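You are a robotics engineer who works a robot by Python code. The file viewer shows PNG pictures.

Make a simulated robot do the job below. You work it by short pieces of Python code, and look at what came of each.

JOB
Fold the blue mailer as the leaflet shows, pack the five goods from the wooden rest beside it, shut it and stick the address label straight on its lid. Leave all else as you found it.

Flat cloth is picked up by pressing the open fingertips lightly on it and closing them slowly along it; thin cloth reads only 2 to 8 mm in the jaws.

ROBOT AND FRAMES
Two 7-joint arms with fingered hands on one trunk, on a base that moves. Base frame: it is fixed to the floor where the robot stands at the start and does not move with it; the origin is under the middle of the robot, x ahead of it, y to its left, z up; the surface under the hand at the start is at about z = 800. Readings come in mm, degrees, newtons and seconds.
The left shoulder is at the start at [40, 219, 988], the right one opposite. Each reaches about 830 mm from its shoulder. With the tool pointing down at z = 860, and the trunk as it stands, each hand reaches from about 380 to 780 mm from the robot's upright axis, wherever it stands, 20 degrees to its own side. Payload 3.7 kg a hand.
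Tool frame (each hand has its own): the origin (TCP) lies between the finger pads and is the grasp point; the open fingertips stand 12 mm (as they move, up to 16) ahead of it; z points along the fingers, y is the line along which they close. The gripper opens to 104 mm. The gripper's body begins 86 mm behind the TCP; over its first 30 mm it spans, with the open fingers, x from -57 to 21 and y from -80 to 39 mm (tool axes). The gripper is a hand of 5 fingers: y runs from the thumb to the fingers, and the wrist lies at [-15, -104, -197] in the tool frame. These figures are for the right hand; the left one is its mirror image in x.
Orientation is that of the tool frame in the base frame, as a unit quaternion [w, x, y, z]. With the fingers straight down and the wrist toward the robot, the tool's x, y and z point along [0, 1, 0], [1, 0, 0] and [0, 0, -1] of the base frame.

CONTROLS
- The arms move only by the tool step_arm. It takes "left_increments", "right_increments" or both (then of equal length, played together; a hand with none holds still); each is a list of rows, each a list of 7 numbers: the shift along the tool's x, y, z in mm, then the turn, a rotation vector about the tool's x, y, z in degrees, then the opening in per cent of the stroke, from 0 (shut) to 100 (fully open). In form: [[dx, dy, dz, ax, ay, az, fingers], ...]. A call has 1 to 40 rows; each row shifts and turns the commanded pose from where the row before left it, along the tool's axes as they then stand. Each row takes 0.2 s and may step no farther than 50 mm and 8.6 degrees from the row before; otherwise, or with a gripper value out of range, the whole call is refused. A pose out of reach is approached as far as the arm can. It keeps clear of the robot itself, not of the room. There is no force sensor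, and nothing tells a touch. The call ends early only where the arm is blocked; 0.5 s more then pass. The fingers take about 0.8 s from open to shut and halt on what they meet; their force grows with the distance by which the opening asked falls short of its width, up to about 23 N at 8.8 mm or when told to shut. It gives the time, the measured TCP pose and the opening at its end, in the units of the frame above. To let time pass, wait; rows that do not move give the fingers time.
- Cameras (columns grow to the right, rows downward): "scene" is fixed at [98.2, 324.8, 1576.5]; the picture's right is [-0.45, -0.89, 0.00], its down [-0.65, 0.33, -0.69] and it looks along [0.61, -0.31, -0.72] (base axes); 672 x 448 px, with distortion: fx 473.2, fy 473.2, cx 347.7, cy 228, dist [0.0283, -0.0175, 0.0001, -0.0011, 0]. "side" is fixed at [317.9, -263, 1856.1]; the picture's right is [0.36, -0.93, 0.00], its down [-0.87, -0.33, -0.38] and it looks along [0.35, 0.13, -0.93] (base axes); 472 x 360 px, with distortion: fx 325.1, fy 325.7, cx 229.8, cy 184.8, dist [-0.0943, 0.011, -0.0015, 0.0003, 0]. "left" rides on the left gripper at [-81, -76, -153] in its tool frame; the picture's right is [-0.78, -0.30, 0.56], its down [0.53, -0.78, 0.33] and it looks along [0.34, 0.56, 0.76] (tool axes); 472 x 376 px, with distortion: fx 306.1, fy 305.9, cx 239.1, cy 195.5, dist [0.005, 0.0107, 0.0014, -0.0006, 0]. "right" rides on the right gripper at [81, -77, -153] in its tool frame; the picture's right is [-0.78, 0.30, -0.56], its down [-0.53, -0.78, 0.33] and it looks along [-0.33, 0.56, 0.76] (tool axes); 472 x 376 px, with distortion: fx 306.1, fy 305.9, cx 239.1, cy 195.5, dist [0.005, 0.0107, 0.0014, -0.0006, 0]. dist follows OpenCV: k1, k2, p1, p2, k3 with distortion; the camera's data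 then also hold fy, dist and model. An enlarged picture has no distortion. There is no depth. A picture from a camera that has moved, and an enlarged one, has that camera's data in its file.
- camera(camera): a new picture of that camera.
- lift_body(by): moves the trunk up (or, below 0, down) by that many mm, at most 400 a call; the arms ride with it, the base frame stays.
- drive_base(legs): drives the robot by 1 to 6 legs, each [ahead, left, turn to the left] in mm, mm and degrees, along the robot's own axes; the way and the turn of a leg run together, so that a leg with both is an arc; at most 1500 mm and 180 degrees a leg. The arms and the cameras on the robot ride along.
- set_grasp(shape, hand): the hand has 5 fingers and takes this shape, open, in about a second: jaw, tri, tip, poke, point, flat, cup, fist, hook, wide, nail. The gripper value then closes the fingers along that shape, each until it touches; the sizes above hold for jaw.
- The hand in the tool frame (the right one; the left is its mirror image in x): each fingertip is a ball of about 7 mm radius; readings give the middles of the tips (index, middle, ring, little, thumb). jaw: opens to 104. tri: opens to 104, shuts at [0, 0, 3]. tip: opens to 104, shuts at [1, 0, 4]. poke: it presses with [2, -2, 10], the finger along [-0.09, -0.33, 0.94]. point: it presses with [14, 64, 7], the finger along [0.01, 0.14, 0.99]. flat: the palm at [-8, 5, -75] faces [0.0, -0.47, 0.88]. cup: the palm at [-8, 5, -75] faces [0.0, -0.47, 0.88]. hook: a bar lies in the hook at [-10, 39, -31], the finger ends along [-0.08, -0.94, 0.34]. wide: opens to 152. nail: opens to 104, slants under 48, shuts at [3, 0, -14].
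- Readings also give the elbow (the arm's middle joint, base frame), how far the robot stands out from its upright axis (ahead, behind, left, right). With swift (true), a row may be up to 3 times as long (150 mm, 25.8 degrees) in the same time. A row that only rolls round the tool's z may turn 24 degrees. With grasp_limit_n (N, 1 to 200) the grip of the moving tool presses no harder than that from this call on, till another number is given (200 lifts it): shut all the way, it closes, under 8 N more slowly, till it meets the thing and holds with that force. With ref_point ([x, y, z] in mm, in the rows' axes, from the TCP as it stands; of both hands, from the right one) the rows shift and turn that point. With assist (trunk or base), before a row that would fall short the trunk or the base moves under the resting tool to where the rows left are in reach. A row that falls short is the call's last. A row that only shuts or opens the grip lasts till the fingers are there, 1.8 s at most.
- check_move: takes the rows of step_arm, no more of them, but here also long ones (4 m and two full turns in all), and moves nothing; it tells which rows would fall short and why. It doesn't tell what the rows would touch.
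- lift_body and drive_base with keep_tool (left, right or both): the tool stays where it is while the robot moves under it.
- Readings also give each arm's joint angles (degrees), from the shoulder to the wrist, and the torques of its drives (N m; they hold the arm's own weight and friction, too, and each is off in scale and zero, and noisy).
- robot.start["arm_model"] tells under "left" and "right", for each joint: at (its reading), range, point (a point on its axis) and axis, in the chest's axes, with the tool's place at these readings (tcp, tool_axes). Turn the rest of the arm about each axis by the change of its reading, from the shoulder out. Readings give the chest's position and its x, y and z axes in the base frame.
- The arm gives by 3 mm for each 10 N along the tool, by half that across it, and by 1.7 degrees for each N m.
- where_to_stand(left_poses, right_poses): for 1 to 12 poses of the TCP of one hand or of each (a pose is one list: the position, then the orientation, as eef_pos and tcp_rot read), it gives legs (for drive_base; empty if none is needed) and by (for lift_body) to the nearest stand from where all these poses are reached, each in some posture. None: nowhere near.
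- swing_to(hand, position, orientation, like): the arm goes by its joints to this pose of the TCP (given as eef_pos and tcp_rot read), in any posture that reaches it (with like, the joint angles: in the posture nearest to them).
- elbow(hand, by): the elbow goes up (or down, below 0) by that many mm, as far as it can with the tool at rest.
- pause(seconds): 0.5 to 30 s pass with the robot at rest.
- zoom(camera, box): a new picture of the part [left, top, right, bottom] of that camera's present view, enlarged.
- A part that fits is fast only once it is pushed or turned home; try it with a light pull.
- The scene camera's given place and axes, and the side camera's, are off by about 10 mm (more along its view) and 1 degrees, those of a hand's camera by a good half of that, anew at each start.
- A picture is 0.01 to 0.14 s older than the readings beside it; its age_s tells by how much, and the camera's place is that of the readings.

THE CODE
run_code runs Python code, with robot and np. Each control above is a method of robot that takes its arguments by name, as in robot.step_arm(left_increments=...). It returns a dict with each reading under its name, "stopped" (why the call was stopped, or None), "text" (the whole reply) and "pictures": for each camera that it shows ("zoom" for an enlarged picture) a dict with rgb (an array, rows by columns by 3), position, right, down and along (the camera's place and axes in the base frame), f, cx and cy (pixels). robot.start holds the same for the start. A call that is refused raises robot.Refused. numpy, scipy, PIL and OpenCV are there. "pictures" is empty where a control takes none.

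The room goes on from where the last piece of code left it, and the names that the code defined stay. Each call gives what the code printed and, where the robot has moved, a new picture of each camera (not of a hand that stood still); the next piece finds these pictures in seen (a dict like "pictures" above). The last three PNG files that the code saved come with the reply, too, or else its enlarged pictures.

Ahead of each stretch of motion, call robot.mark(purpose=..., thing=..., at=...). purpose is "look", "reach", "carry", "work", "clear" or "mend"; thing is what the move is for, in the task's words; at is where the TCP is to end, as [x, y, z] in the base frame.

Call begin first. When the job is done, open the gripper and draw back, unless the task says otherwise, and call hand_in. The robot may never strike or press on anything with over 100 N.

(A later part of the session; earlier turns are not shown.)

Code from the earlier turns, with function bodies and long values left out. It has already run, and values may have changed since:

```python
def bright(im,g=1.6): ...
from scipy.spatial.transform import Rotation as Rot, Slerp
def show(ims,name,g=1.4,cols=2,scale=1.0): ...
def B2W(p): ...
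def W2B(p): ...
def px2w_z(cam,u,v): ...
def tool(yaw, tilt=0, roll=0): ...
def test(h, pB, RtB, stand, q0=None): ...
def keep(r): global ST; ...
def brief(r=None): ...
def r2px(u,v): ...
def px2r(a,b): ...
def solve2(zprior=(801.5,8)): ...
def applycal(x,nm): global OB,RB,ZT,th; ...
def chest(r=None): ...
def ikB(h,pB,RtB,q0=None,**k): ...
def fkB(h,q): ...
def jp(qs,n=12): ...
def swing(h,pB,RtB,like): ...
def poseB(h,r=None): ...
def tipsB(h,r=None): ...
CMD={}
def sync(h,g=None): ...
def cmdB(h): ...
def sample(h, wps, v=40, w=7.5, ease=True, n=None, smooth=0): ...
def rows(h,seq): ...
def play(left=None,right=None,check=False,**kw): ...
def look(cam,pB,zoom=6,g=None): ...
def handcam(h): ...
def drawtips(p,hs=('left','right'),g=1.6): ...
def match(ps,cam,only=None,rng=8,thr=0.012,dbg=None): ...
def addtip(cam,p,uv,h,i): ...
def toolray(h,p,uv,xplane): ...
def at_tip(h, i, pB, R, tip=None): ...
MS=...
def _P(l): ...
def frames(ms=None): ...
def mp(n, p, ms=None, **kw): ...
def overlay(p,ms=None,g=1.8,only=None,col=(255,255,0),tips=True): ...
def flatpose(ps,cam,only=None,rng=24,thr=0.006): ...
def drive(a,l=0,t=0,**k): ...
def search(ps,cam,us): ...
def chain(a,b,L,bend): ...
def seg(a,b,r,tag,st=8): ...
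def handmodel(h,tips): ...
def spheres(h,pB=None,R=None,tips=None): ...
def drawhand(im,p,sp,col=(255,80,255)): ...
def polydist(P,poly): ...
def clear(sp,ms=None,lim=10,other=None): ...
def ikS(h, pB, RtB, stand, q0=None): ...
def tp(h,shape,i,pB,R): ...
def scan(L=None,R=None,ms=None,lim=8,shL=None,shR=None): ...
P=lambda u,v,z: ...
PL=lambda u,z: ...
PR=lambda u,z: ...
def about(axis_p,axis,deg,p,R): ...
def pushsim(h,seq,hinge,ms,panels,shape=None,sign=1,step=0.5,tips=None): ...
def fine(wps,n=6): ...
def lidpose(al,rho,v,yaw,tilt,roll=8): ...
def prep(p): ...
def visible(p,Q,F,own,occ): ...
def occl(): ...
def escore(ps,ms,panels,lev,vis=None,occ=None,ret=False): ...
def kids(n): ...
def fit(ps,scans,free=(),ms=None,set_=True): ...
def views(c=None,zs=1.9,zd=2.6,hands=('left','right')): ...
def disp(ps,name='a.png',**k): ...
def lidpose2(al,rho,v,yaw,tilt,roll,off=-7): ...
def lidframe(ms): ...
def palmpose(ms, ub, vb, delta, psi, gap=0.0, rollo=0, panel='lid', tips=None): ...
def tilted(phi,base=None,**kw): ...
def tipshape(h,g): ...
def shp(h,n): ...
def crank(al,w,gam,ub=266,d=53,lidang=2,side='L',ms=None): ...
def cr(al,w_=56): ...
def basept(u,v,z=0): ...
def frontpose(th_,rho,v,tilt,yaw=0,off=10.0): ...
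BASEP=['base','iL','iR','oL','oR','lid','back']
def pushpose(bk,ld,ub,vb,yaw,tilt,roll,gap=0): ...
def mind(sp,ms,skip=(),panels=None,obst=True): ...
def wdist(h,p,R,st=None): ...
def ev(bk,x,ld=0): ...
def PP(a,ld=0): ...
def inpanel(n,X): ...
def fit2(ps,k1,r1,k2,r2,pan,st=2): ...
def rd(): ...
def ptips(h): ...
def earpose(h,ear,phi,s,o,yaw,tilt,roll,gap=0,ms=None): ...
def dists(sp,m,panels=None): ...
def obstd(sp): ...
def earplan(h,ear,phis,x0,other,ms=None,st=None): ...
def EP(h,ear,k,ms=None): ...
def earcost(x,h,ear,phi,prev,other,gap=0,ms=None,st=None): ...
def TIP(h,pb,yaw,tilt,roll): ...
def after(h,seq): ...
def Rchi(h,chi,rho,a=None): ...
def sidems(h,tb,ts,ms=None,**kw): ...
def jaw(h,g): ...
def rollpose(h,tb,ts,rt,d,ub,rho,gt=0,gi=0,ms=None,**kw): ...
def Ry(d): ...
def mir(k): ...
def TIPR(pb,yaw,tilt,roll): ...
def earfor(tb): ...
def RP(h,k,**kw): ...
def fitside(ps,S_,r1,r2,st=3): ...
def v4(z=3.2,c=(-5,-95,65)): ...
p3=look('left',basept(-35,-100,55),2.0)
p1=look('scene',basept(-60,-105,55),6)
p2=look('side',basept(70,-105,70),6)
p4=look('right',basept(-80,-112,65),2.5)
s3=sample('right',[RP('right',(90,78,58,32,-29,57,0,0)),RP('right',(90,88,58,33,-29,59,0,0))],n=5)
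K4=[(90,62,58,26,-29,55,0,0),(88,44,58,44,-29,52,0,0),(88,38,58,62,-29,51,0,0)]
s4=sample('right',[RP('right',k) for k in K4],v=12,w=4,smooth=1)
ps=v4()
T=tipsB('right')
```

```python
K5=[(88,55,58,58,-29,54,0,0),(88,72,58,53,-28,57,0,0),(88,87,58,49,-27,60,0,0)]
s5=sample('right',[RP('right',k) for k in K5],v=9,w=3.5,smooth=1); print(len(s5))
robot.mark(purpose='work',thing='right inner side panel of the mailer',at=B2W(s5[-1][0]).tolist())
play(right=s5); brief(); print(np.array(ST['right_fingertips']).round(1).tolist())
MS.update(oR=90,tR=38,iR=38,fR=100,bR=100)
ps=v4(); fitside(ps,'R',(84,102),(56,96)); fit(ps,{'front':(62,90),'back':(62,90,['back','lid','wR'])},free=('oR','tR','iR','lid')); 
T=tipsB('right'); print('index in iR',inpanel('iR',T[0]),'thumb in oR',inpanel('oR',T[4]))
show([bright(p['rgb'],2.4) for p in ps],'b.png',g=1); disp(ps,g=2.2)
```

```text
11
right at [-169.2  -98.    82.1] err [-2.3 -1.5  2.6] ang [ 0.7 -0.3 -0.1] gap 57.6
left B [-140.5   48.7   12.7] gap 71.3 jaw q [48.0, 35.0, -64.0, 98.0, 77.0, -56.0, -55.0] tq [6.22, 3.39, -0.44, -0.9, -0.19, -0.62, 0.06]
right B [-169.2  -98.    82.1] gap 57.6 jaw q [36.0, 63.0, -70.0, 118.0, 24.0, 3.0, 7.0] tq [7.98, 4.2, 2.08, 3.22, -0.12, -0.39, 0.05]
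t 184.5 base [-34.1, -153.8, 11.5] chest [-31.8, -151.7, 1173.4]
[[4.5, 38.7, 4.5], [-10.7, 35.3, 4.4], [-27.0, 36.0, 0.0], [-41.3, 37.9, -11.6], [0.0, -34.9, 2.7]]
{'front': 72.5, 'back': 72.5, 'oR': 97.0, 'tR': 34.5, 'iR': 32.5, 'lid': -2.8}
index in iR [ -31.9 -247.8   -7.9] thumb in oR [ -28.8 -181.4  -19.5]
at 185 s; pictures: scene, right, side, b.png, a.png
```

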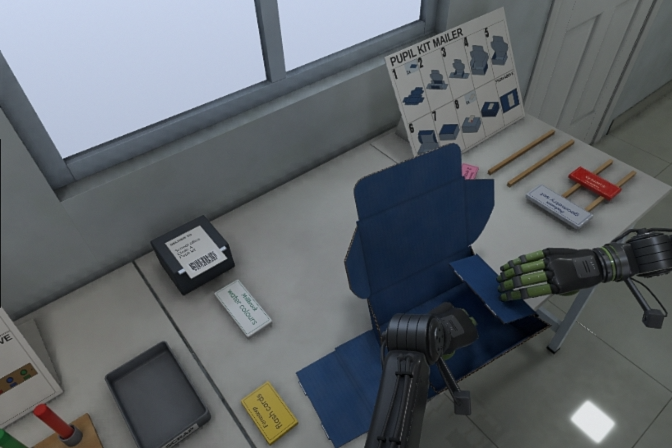

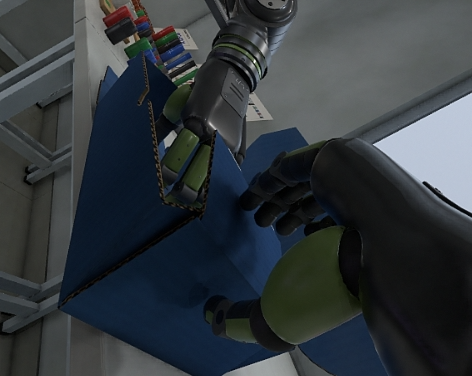

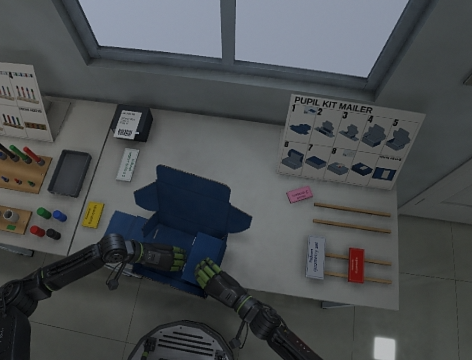

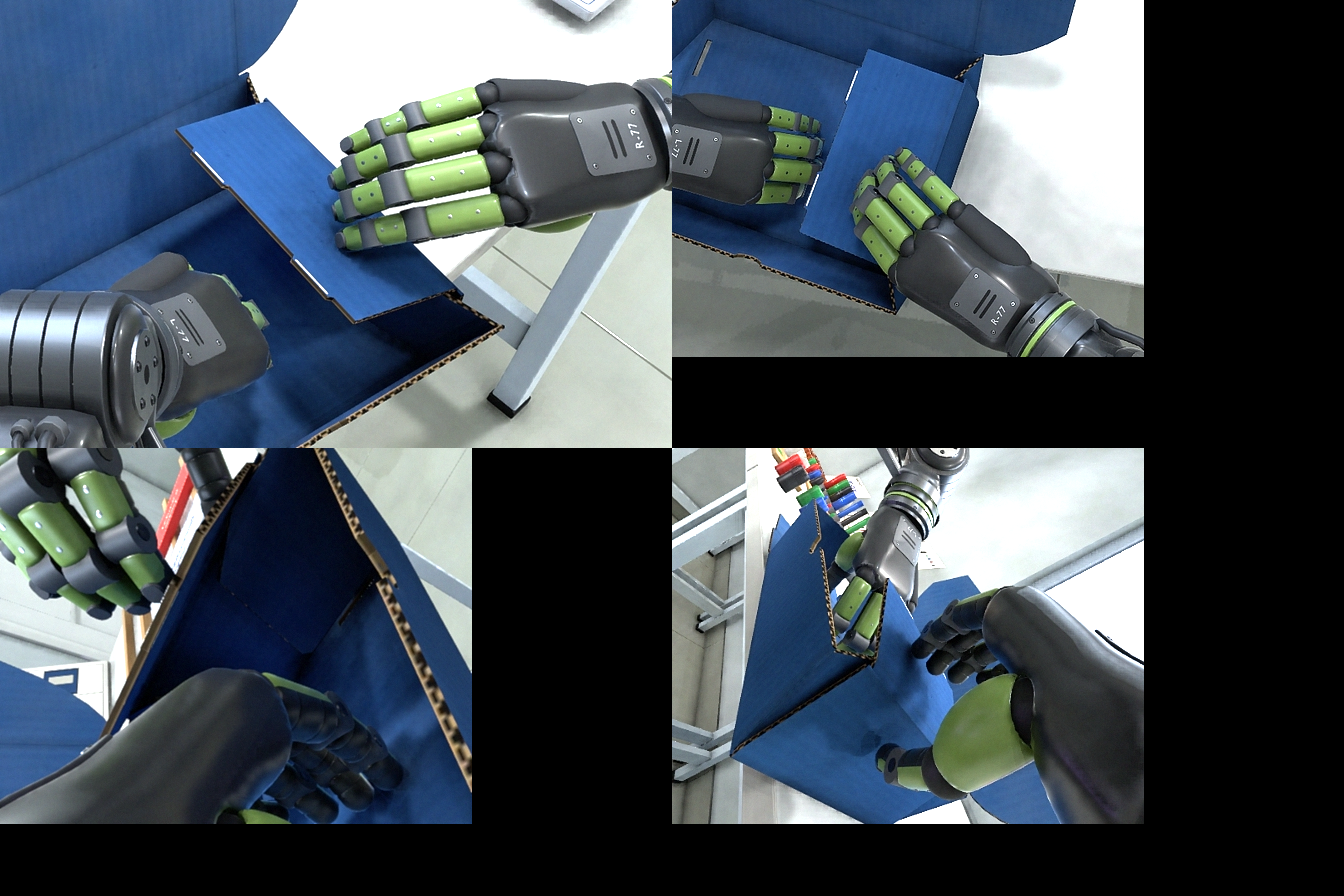

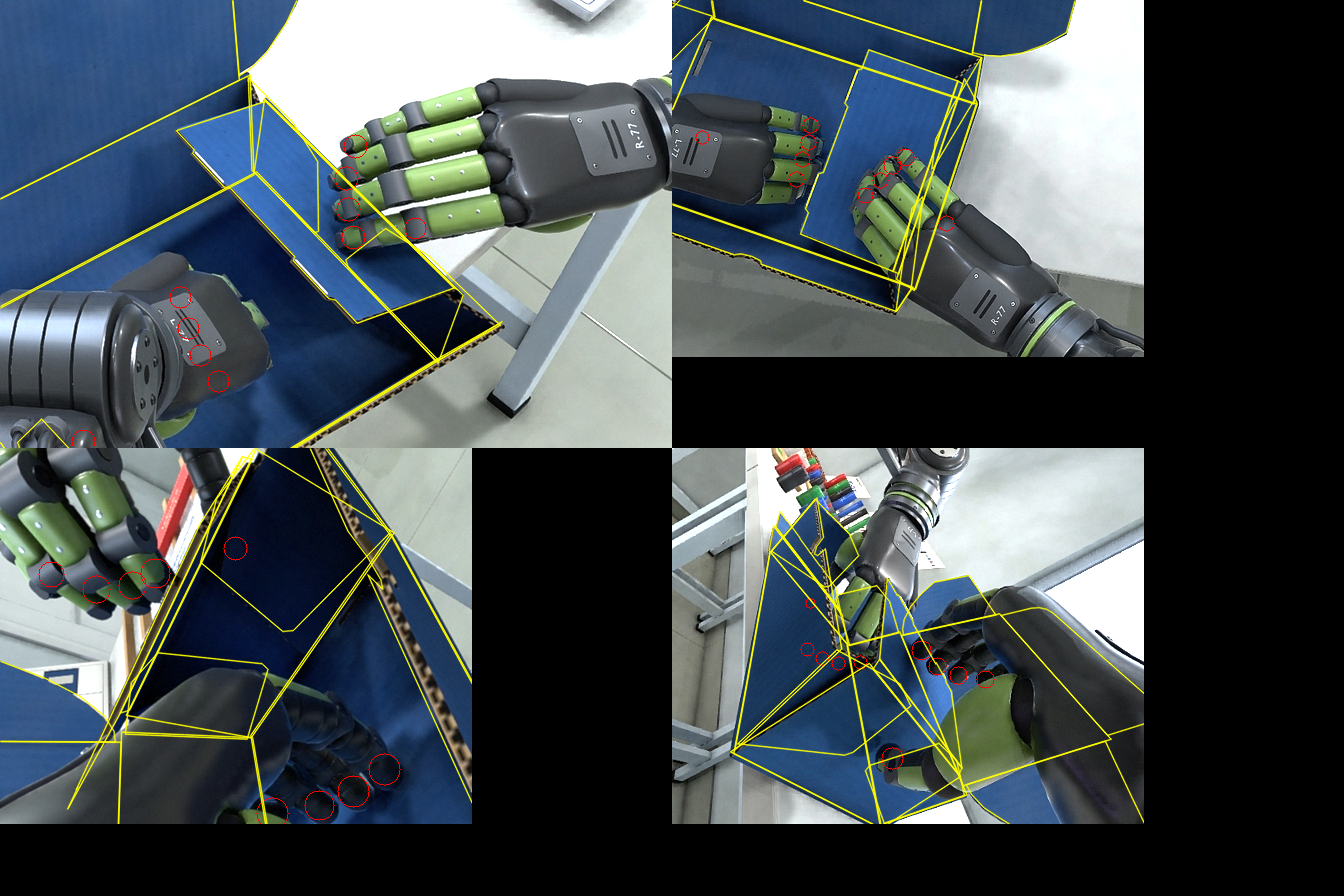

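```python
MS.update(fR=117,bR=117,lid=-1)
WT=np.array([[-6,84,-13],[11,84,-13],[28,84,-16],[43,80,-34],[0,-84,-13.]])
def wide(g):
    w=152*g/100
    if w<=104: return jaw('left',w/1.04)
    f=(w-104)/48; a=jaw('left',100); T=a+(WT-a)*f; T[:,2]+=4*f*(1-f)*2.5; return T
def f8(bf,bb,g=None,yaw=20,lift=0,sf=60,P=(66.1,62.3),hz=4,phi=None):
    from scipy.optimize import least_squares
    m={**MS,'front':bf,'back':bb}
    if phi: m['bL']=phi
    G=mp('bL',(79.1+P[0],120.2+P[1],-0.75),m)+[0,0,hz+lift]
    Rf,tf=frames(m)['front']
    def pose(x):
        t=wide(np.clip(x[1],0,100)); R=tool(yaw+MS['a'],x[0]); p=G-R@(t[0]+t[1])/2; return p,R,t
    def f(x):
        p,R,t=pose(x); q=(p+R@t[4]-tf)@Rf; return [q[0]+79.1+sf+lift, (q[2]+9.5) if g is None else x[1]-g]
    x=least_squares(f,[10,80],diff_step=1e-3).x; p,R,t=pose(x); return p,R,float(x[1]),m,t,x[0]
for b in (72.5,78,84,90):
    p,R,g,m,t,tl=f8(b,b); print(b,p.round(0),round(g),round(tl,1),'thumb',inpanel('base',p+R@t[4]),'idx',inpanel('base',p+R@t[0]),clear(spheres('left',p,R,t),m,14,spheres('right')),ikB('left',p,R)[0].round(0),int(wdist('left',p,R)))
p,R,g,m,t,tl=f8(72.5,72.5,g=100,lift=45); print(p,tl,clear(spheres('left',p,R,t),m,25,spheres('right')))
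```

```text
72.5 [-135.  116.   60.] 95 11.0 thumb [-105.5   81.3   53.9] idx [ 44.8 129.6  84.3] {'front:t2': -4.7, 'front:t3': -2.7, 'bL:i3': -0.3, 'bL:m3': 0.6} [ 21.  18. -40. 121. -11. -96.  51.] 337
78 [-137.  118.   65.] 86 9.9 thumb [-100.1   86.1   56.1] idx [ 37.2 129.6  80.4] {'front:t2': -2.5, 'front:t3': -1.2, 'bL:i3': -0.5, 'bL:m3': 0.9} [ 23.  20. -42. 122.  -7. -98.  53.] 334
84 [-138.  121.   67.] 77 8.2 thumb [-94.1  91.2  58. ] idx [ 29.4 129.5  75.2] {'front:t2': -0.3, 'front:t3': -1.0, 'bL:i2': 12.7, 'bL:i3': -0.8, 'bL:m3': 1.1} [  27.   23.  -44.  122.   -2. -100.   56.] 334
90 [-139.  123.   67.] 67 6.0 thumb [-87.8  96.1  59.3] idx [ 22.1 129.5  69.4] {'front:t2': 2.5, 'front:t3': -1.0, 'bL:i2': 9.8, 'bL:i3': -1.0, 'bL:m2': 13.4, 'bL:m3': 1.3} [  28.   24.  -44.  122.    1. -101.   57.] 337
[-138.3  115.2  101.3] 10.448788290370922 {'front:t3': 18.0}
at 185 s; pictures: none, as the robot has not moved
```

```python
p,R,g,m,t,tl=f8(72.5,72.5,g=100,lift=48,yaw=18,sf=66); pre8=(p+[-8,0,0],R,100); print(pre8[0],tl)
pm=poseB('left')[0]; R_=cmdB('left')[1]; sl=Slerp([0,1],Rot.from_matrix([R_,R]))
wl=[(pm+[0,1,14],R_,70),(pm+[0,10,70],sl(0.04).as_matrix(),74),(pm+[-2,34,108],sl(0.3).as_matrix(),85),(np.array([-145,104,120.]),sl(0.7).as_matrix(),100),pre8]
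sL=sample('left',wl,v=32,w=8,smooth=1); print(len(sL))
for p_,R2,g_ in sL: print(p_.round(0),clear(spheres('left',p_,R2,jaw('left',g_)),MS,14,spheres('right')))
play(left=sL,check=True)
```

```text
[-147.7  117.8  107. ] 8.53273389541472
17
[-140.   51.   23.] {'base:i3': 10.9, 'base:t3': 9.9, 'fL:t1': 7.7, 'fL:t2': 11.7, 'table:t3': 11.4}
[-140.   54.   49.] {'fL:t1': 11.7, 'fL:t2': 10.7}
[-141.   59.   75.] {'fL:t2': 8.6, 'fL:t3': 10.6}
[-141.   65.   92.] {'fL:t3': 12.4}
[-142.   71.  103.] {'fL:t3': 10.9}
[-142.   78.  112.] {}
[-143.   83.  119.] {}
[-143.   88.  121.] {}
[-144.   91.  120.] {}
[-144.   95.  120.] {}
[-144.   99.  120.] {}
[-145.  103.  120.] {}
[-145.  106.  118.] {}
[-146.  110.  115.] {}
[-147.  113.  112.] {}
[-147.  116.  109.] {}
[-148.  118.  107.] {'front:t3': 13.8}
every row is in reach
left fingertips at the last pose, as now bent (base frame): [[425.0, 60.0, 912.0], [419.0, 76.0, 912.0], [414.0, 91.0, 916.0], [408.0, 104.0, 930.0], [341.0, 36.0, 900.0]]
at 185 s; pictures: scene, side
```

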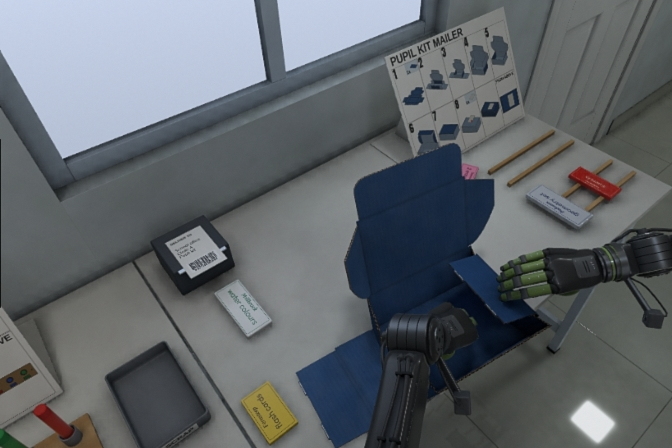

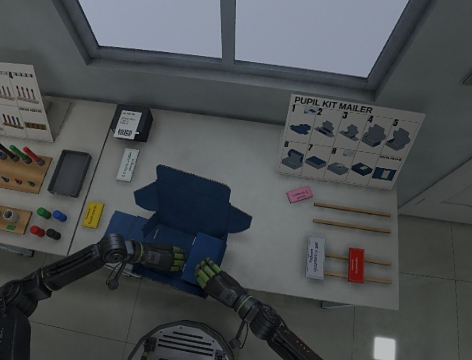

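```python
robot.mark(purpose='reach',thing='front wall and back left ear of the mailer',at=B2W(pre8[0]).tolist())
play(left=sL); keep(robot.set_grasp(shape='wide',hand='left')); CMD['left'][2]=100; brief(); print(np.array(ST['left_fingertips']).round(1).tolist()); print(np.array(ST['right_fingertips']).round(1).tolist())
ps=views(c=basept(0,10,60),zs=2.2,zd=3.0); fit(ps,{'v':(MS['v']-3,MS['v']+14,BASEP)},free=('u','v','a')); fitside(ps,'R',(84,102),(56,96)); fit(ps,{'front':(62,90),'back':(62,90,['back','lid','wR']),'bL':(64,90),'fL':(70,100)},free=('u','v','a','oR','tR','iR','lid')); 
T=tipsB('right'); print('index in iR',inpanel('iR',T[0]),'thumb in oR',inpanel('oR',T[4]))
disp(ps,g=2.0)
```

```text
left at [-148.9  118.5  106.6] err [-1.1  0.7 -0.4] ang [0.1 0.1 0.2] gap 97.7
left B [-148.7  118.3  106.7] gap 150.9 wide q [38.0, 28.0, -52.0, 128.0, 8.0, -107.0, 64.0] tq [10.59, 1.45, 2.67, 2.76, -0.63, 0.1, 0.18]
right B [-167.4  -95.    83.2] gap 56.4 jaw q [36.0, 63.0, -70.0, 119.0, 24.0, 3.0, 7.0] tq [6.06, 5.01, 1.81, 2.56, -0.13, -1.0, -0.03]
t 189.3 base [-34.1, -153.8, 11.5] chest [-30.1, -151.6, 1174.0]
[[-6.3, 81.5, -13.1], [11.0, 82.5, -12.7], [27.1, 81.4, -14.7], [44.0, 73.7, -32.7], [-3.2, -83.1, -15.4]]
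[[7.4, 34.4, 4.2], [-10.7, 35.3, 4.4], [-27.0, 36.0, 0.0], [-41.3, 37.9, -11.6], [0.1, -36.0, 3.2]]
{'v': 3.5, 'u': -123.0, 'a': -9.2}
{'front': 71.8, 'back': 71.2, 'bL': 75.5, 'fL': 90.0, 'u': -124.1, 'v': 4.0, 'a': -9.4, 'oR': 97.5, 'tR': 32.5, 'iR': 36.8, 'lid': 0.8}
index in iR [ -31.1 -246.3   -7.7] thumb in oR [ -24.8 -181.5  -17.7]
at 189 s; pictures: scene, left, side, a.png
```

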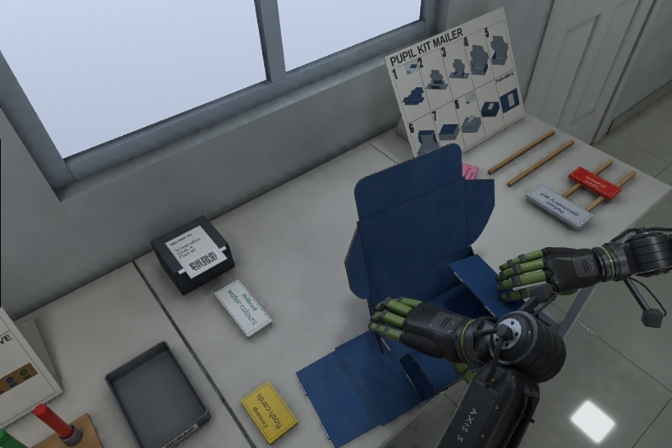

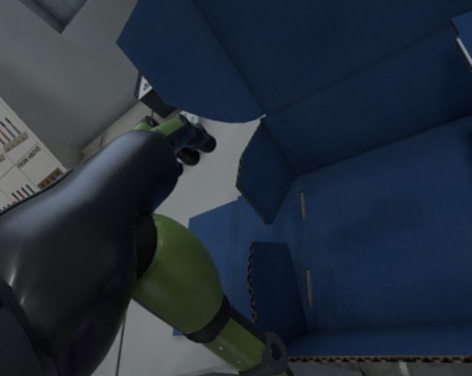

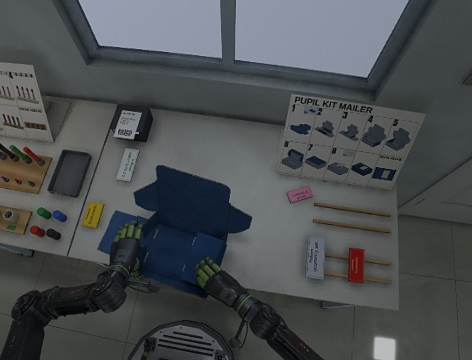

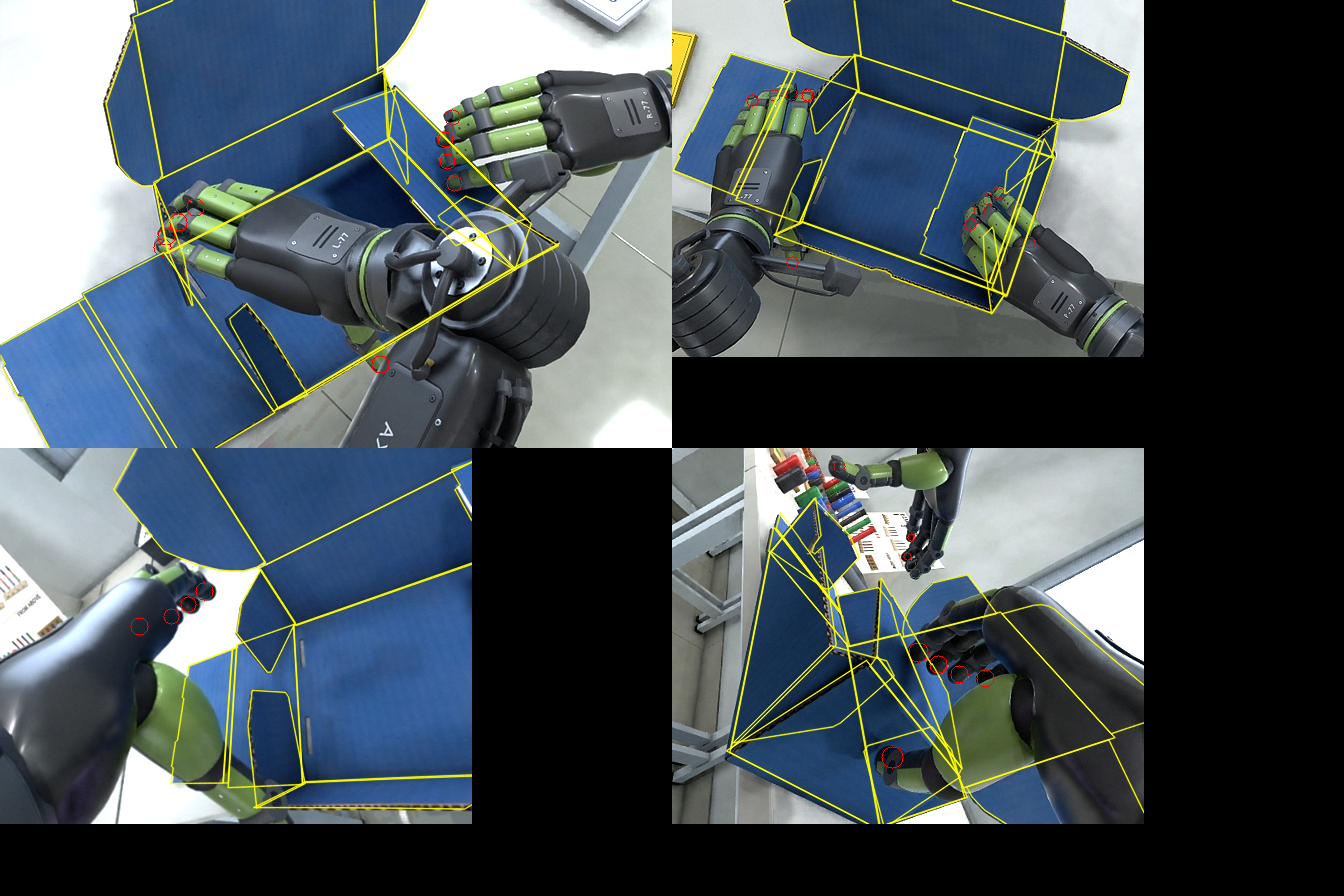

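```python
WT=np.array(ST['left_fingertips'],float); MS.update(front=71.5,back=71.5,lid=0,fL=88)
def F8(*a,**k): p,R,g,m,t,tl=f8(*a,yaw=18,sf=65,**k); return (p,R,min(g,100))
for b in (71.5,76,82,90):
    p,R,g,m,t,tl=f8(b,b,yaw=18,sf=65); print(b,p.round(0),round(g),round(tl,1),'thumb',inpanel('base',p+R@t[4]),'idx',inpanel('base',p+R@t[0]),inpanel('base',p+R@t[1]),clear(spheres('left',p,R,t),m,12,spheres('right')))
c0=F8(71.5,71.5,g=100)
w8=[(c0[0]+[-6,0,22],c0[1],100),(c0[0]+[-1,0,6],c0[1],100),F8(72,72),F8(76,76),F8(82,82)]
s8=sample('left',w8[:2],v=14)+[w8[2],F8(74,74),w8[3],F8(79,79),w8[4]]
for p,R,g in s8: t=wide(g); print(p.round(0),round(g),inpanel('front',p+R@t[4]),inpanel('bL',p+R@t[0]),inpanel('bL',p+R@t[1]))
play(left=s8,check=True)
```

```text
71.5 [-136.  117.   59.] 98 10.4 thumb [-108.    81.1   58.1] idx [ 45.  127.4  85.2] [ 40.7 144.2  85. ] {'front:t2': -0.5, 'front:t3': -1.7, 'bL:i3': 0.4, 'bL:m3': 1.0}
76 [-137.  119.   65.] 90 9.2 thumb [-103.3   85.6   60.2] idx [ 38.8 127.4  82.1] [ 34.2 144.1  81.9] {'front:t2': 1.0, 'front:t3': -1.0, 'bL:i3': 0.2, 'bL:m3': 1.1}
82 [-139.  121.   69.] 79 7.2 thumb [-96.8  91.4  62.4] idx [ 31.  127.5  77.2] [ 26.1 144.1  77.1] {'front:t2': 2.3, 'front:t3': -1.0, 'bL:i3': -0.2, 'bL:m3': 1.2}
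90 [-139.  124.   70.] 66 3.5 thumb [-87.8  98.7  64.3] idx [ 21.3 127.5  69.4] [ 16.2 144.   69.4] {'front:t2': 4.2, 'front:t3': -1.0, 'bL:i2': 9.5, 'bL:i3': -0.6, 'bL:m3': 1.4}
[-147.  118.  101.] 100 [-191.2   78.6   -6.5] [186.5 201.3  12.9] [184.8 209.5  -2.2]
[-145.  117.   90.] 100 [-179.1   78.9   -8.5] [177.6 196.5  12.1] [176.  204.6  -3.1]
[-143.  117.   79.] 100 [-166.9   79.2  -10.5] [168.8 191.6  11.3] [167.2 199.8  -3.9]
[-139.  117.   69.] 100 [-155.7   79.8  -10.8] [159.7 185.5   9.1] [158.1 193.6  -6.1]
[-138.  117.   63.] 100 [-150.1   80.   -10.9] [155.2 182.4   8.1] [153.6 190.5  -7.2]
[-136.  117.   60.] 97 [-144.2   81.6   -8.9] [149.3 180.2   7.3] [147.7 188.4  -7.9]
[-137.  118.   62.] 94 [-144.4   83.6   -6.7] [147.1 182.3   7.8] [145.5 190.6  -7.3]
[-137.  119.   65.] 90 [-144.6   85.6   -4.4] [144.9 184.4   8.4] [143.3 192.8  -6.7]
[-138.  120.   67.] 85 [-144.7   88.5   -0.9] [141.4 187.3   9.1] [139.7 195.8  -5.9]
[-139.  121.   69.] 79 [-144.6   91.4    2.5] [137.7 190.1   9.8] [136.1 198.7  -5.1]
every row is in reach
left fingertips at the last pose, as now bent (base frame): [[468.0, 77.0, 895.0], [462.0, 93.0, 895.0], [456.0, 108.0, 897.0], [441.0, 120.0, 915.0], [313.0, 23.0, 876.0]]
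at 189 s; pictures: scene, side
```

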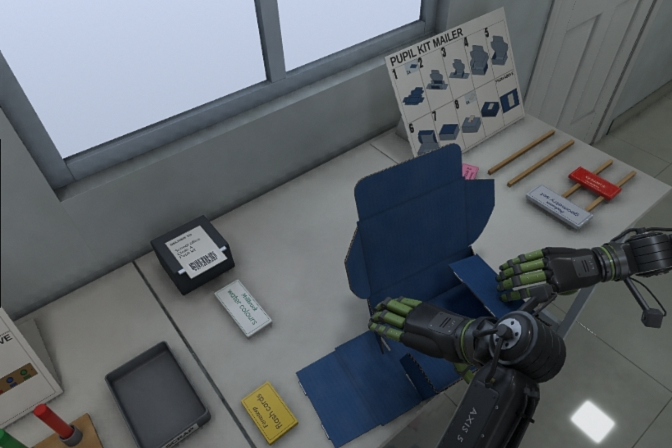

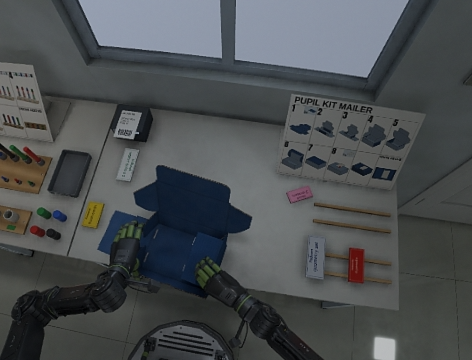

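```python
play(left=s8[:5]); brief()
ps=[look('scene',basept(10,120,70),4),look('side',basept(0,120,70),4.5),look('left',basept(35,135,78),3),look('right',basept(-100,85,65),3.5)]
fit(ps+views(c=basept(0,10,60),zs=2.2,zd=3.0),{},free=('u','v','a','front','back','bL'))
T=tipsB('left'); print('idx',inpanel('bL',T[0]),'mid',inpanel('bL',T[1]),'thumb',inpanel('front',T[4]))
show([bright(p['rgb'],2.0) for p in ps],'b.png',g=1); disp(ps,g=2.0,only=['bL','front','fL','back'])
```

```text
left at [-140.4  114.7   67.3] err [-2.8 -2.2  3.9] ang [-0.1  0.7 -0.1] gap 152.1
left B [-140.4  114.7   67.3] gap 152.1 wide q [34.0, 30.0, -56.0, 123.0, 3.0, -97.0, 66.0] tq [9.07, 1.86, 1.69, 0.43, -0.7, 0.04, 0.14]
right B [-167.6  -96.3   81.9] gap 56.3 jaw q [36.0, 63.0, -70.0, 118.0, 24.0, 3.0, 7.0] tq [6.73, 4.09, 2.64, 3.38, -0.12, -0.72, -0.03]
t 190.8 base [-34.1, -153.8, 11.6] chest [-31.8, -151.5, 1175.2]
{'u': -123.0, 'v': 3.7, 'a': -9.3, 'front': 72.2, 'back': 72.2, 'bL': 76.0}
idx [159.9 184.   10.2] mid [156.3 193.   -4.5] thumb [-156.4   81.9  -15.4]
at 191 s; pictures: scene, left, side, b.png, a.png
```

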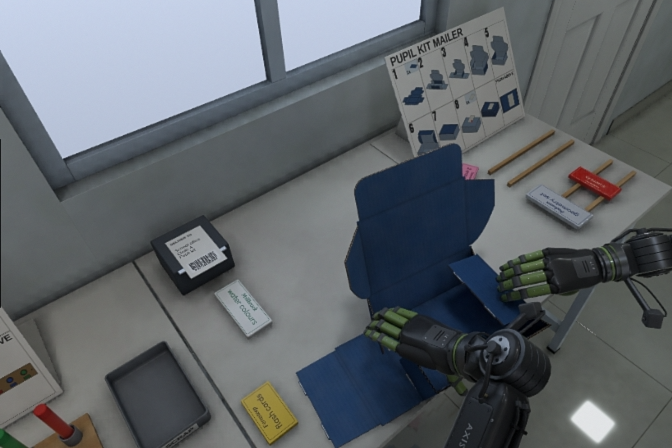

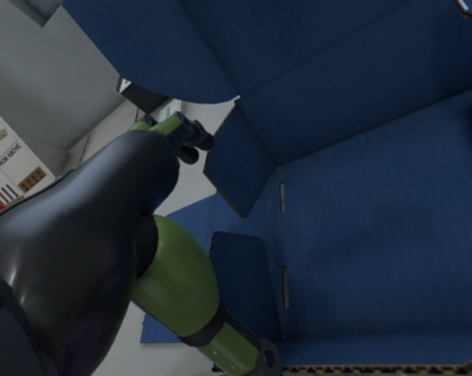

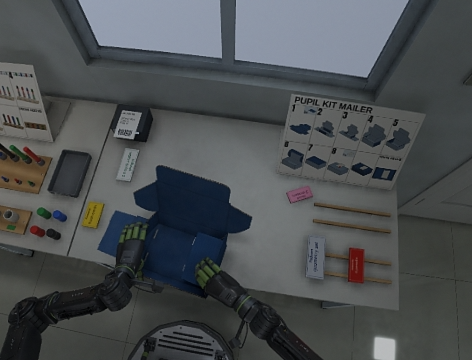

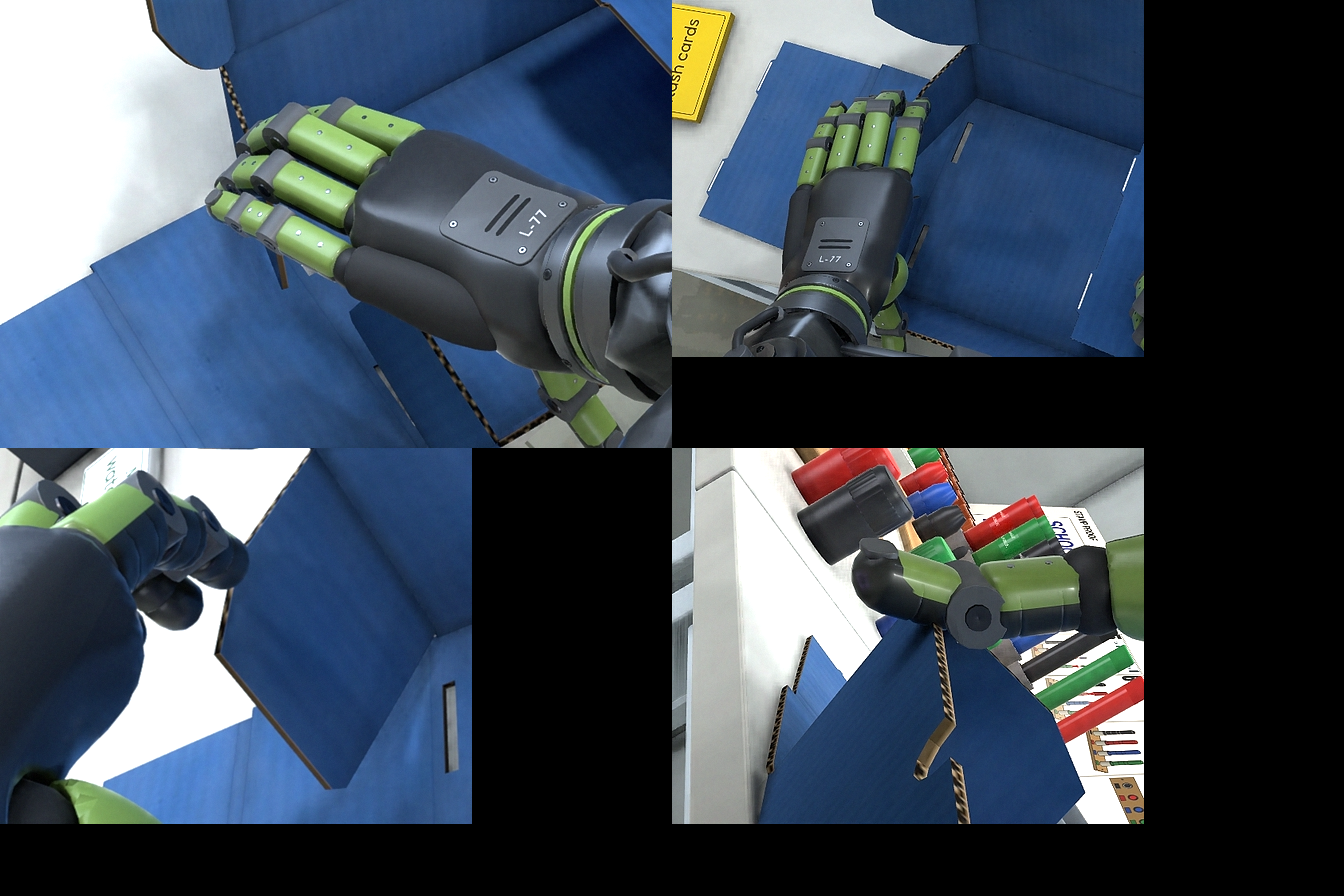

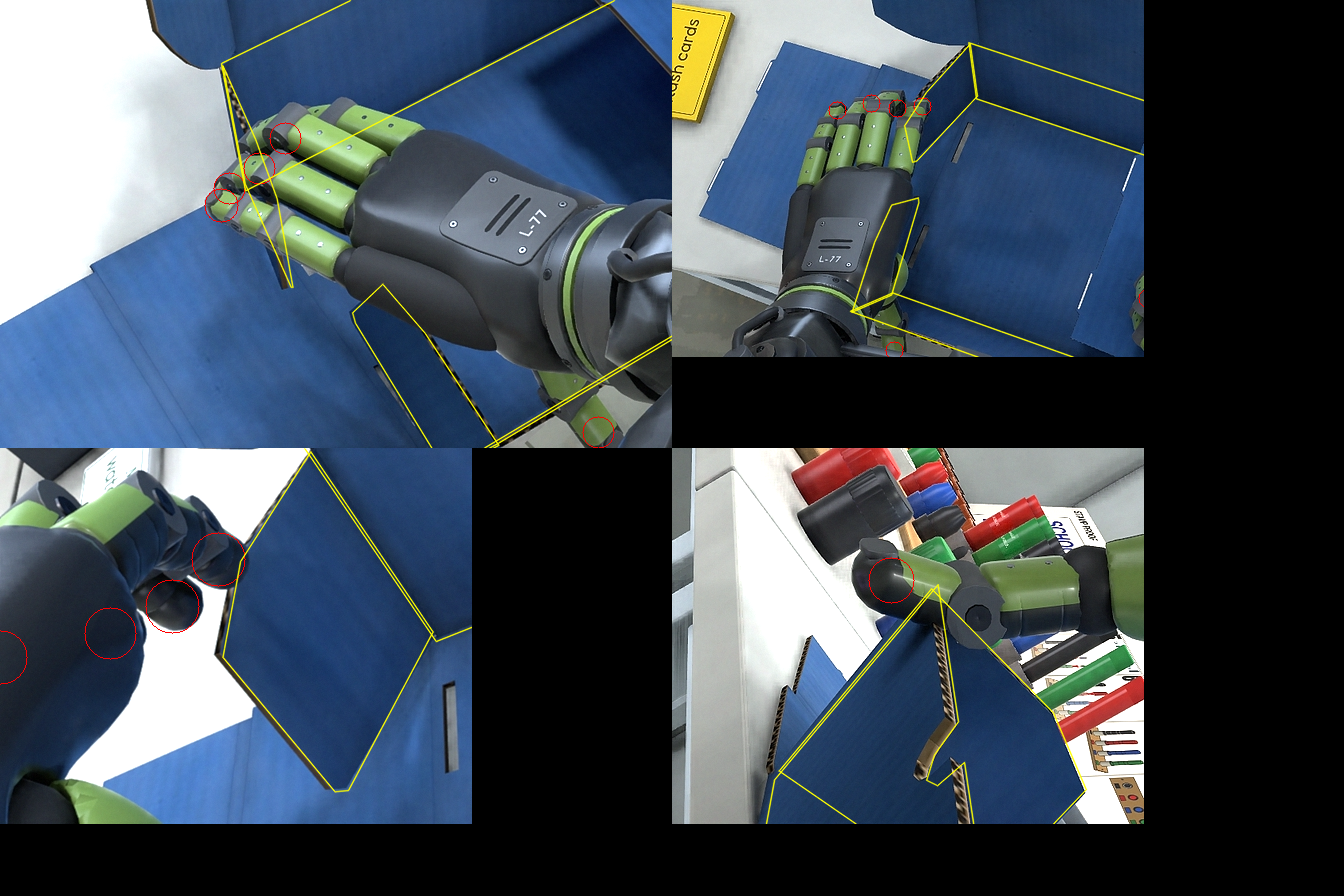

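```python
def f8(bf,bb,yaw=18,sf=75,nt=13,P=(66.1,62.3),hz=4,phi=None):
    from scipy.optimize import least_squares
    m={**MS,'front':bf,'back':bb}
    if phi: m['bL']=phi
    G=mp('bL',(79.1+P[0],120.2+P[1],-0.75),m)+[0,0,hz]
    Rf,tf=frames(m)['front']
    def pose(x):
        t=wide(np.clip(x[1],0,104)); R=tool(yaw+MS['a'],x[0]); p=G-R@(t[0]+t[1])/2; return p,R,t
    def f(x):
        p,R,t=pose(x); q=(p+R@t[4]-tf)@Rf; return [q[0]+79.1+sf, q[2]+nt]
    x=least_squares(f,[10,80],diff_step=1e-3).x; p,R,t=pose(x); return p,R,float(min(x[1],100)),m,t,x[0]
s8=[f8(72.5,72,sf=77,nt=14.5,hz=6)[:3],f8(73.5,72.5,sf=76.5,nt=14,hz=3.5)[:3],f8(75.5,74.5,sf=76,nt=13.5,hz=3)[:3],f8(78,77,sf=75,nt=13,hz=3)[:3],f8(80.5,80,sf=74,nt=12.5,hz=3)[:3],f8(82,82,sf=73,nt=12,hz=3)[:3]]
for p,R,g in s8: t=wide(g); print(p.round(1),round(g,1),inpanel('base',p+R@t[4]),inpanel('base',p+R@t[0]))
robot.mark(purpose='work',thing='front and back wall of the mailer',at=B2W(s8[-1][0]).tolist())
play(left=s8); brief(); print(np.array(ST['left_fingertips']).round(1).tolist(), wide(s8[-1][2]).round(1).tolist())
MS.update(front=81,back=81)
pv=views(c=basept(0,0,60),zs=2.2,zd=3.0); fit(pv,{'front':(68,92),'back':(68,92,['back','lid','wR','wL','tuck'])},free=('u','v','a','lid')); fitside(pv,'R',(84,102),(62,100)); fit(pv,{'bL':(60,95)},free=('oR','tR','iR'))
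T=tipsB('left'); print('idx',inpanel('bL',T[0]),'mid',inpanel('bL',T[1]),'thumb',inpanel('front',T[4]))
T=tipsB('right'); print('index in iR',inpanel('iR',T[0]),'thumb in oR',inpanel('oR',T[4]))
ps=[look('scene',basept(10,120,70),4),look('side',basept(0,-100,70),4.5),look('left',basept(25,135,70),3),look('right',basept(-90,85,65),3.5)]
show([bright(p['rgb'],2.0) for p in ps],'b.png',g=1); disp(pv,g=2.0)
```

```text
[-139.4  115.8   61.9] 100.0 [-113.7   78.8   66.9] [ 42.9 126.5  84.9]
[-139.2  116.    62.3] 100.0 [-113.4   79.1   68.8] [ 43.4 126.9  84. ]
[-139.5  116.9   65.3] 95.8 [-110.5   81.5   69.7] [ 40.7 126.9  82.3]
[-139.5  118.    68.3] 90.6 [-106.7   84.4   70.1] [ 37.3 126.9  80.4]
[-139.8  119.2   70.7] 85.0 [-102.9   87.5   70.3] [ 33.4 126.9  77.9]
[-139.9  120.    71.5] 81.3 [-100.4   89.6   70. ] [ 30.8 126.9  76.2]
left at [-140.9  119.2   72. ] err [-1.  -0.8  0.5] ang [0.3 0.1 0.1] gap 137.5
left B [-140.9  119.2   72. ] gap 137.5 wide q [36.0, 29.0, -52.0, 122.0, 11.0, -101.0, 64.0] tq [11.15, 0.64, 2.95, 3.11, -0.56, 0.08, 0.06]
right B [-167.1  -96.5   82.2] gap 56.3 jaw q [36.0, 63.0, -70.0, 118.0, 24.0, 3.0, 7.0] tq [7.57, 4.26, 2.88, 3.12, -0.06, -0.48, 0.02]
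t 192.5 base [-34.0, -153.8, 11.5] chest [-30.8, -149.9, 1175.0]
[[-5.6, 72.0, -6.0], [11.5, 72.6, -5.2], [27.5, 72.7, -8.3], [42.9, 69.5, -29.5], [-0.4, -75.3, -7.6]] [[-6.4, 67.9, -0.6], [10.9, 68.4, -0.4], [27.8, 68.5, -2.8], [43.8, 63.5, -21.8], [-1.4, -68.6, -2.6]]
{'front': 72.5, 'back': 72.8, 'u': -121.7, 'v': 2.2, 'a': -9.9, 'lid': -0.8}
{'bL': 76.0, 'oR': 97.5, 'tR': 37.5, 'iR': 32.8}
idx [143.9 191.4   7.4] mid [141.8 199.7  -7.5] thumb [-160.9   87.3   -8.1]
index in iR [ -32.  -245.3   -8.7] thumb in oR [ -25.7 -180.5  -17.8]
at 193 s; pictures: scene, left, side, b.png, a.png
```

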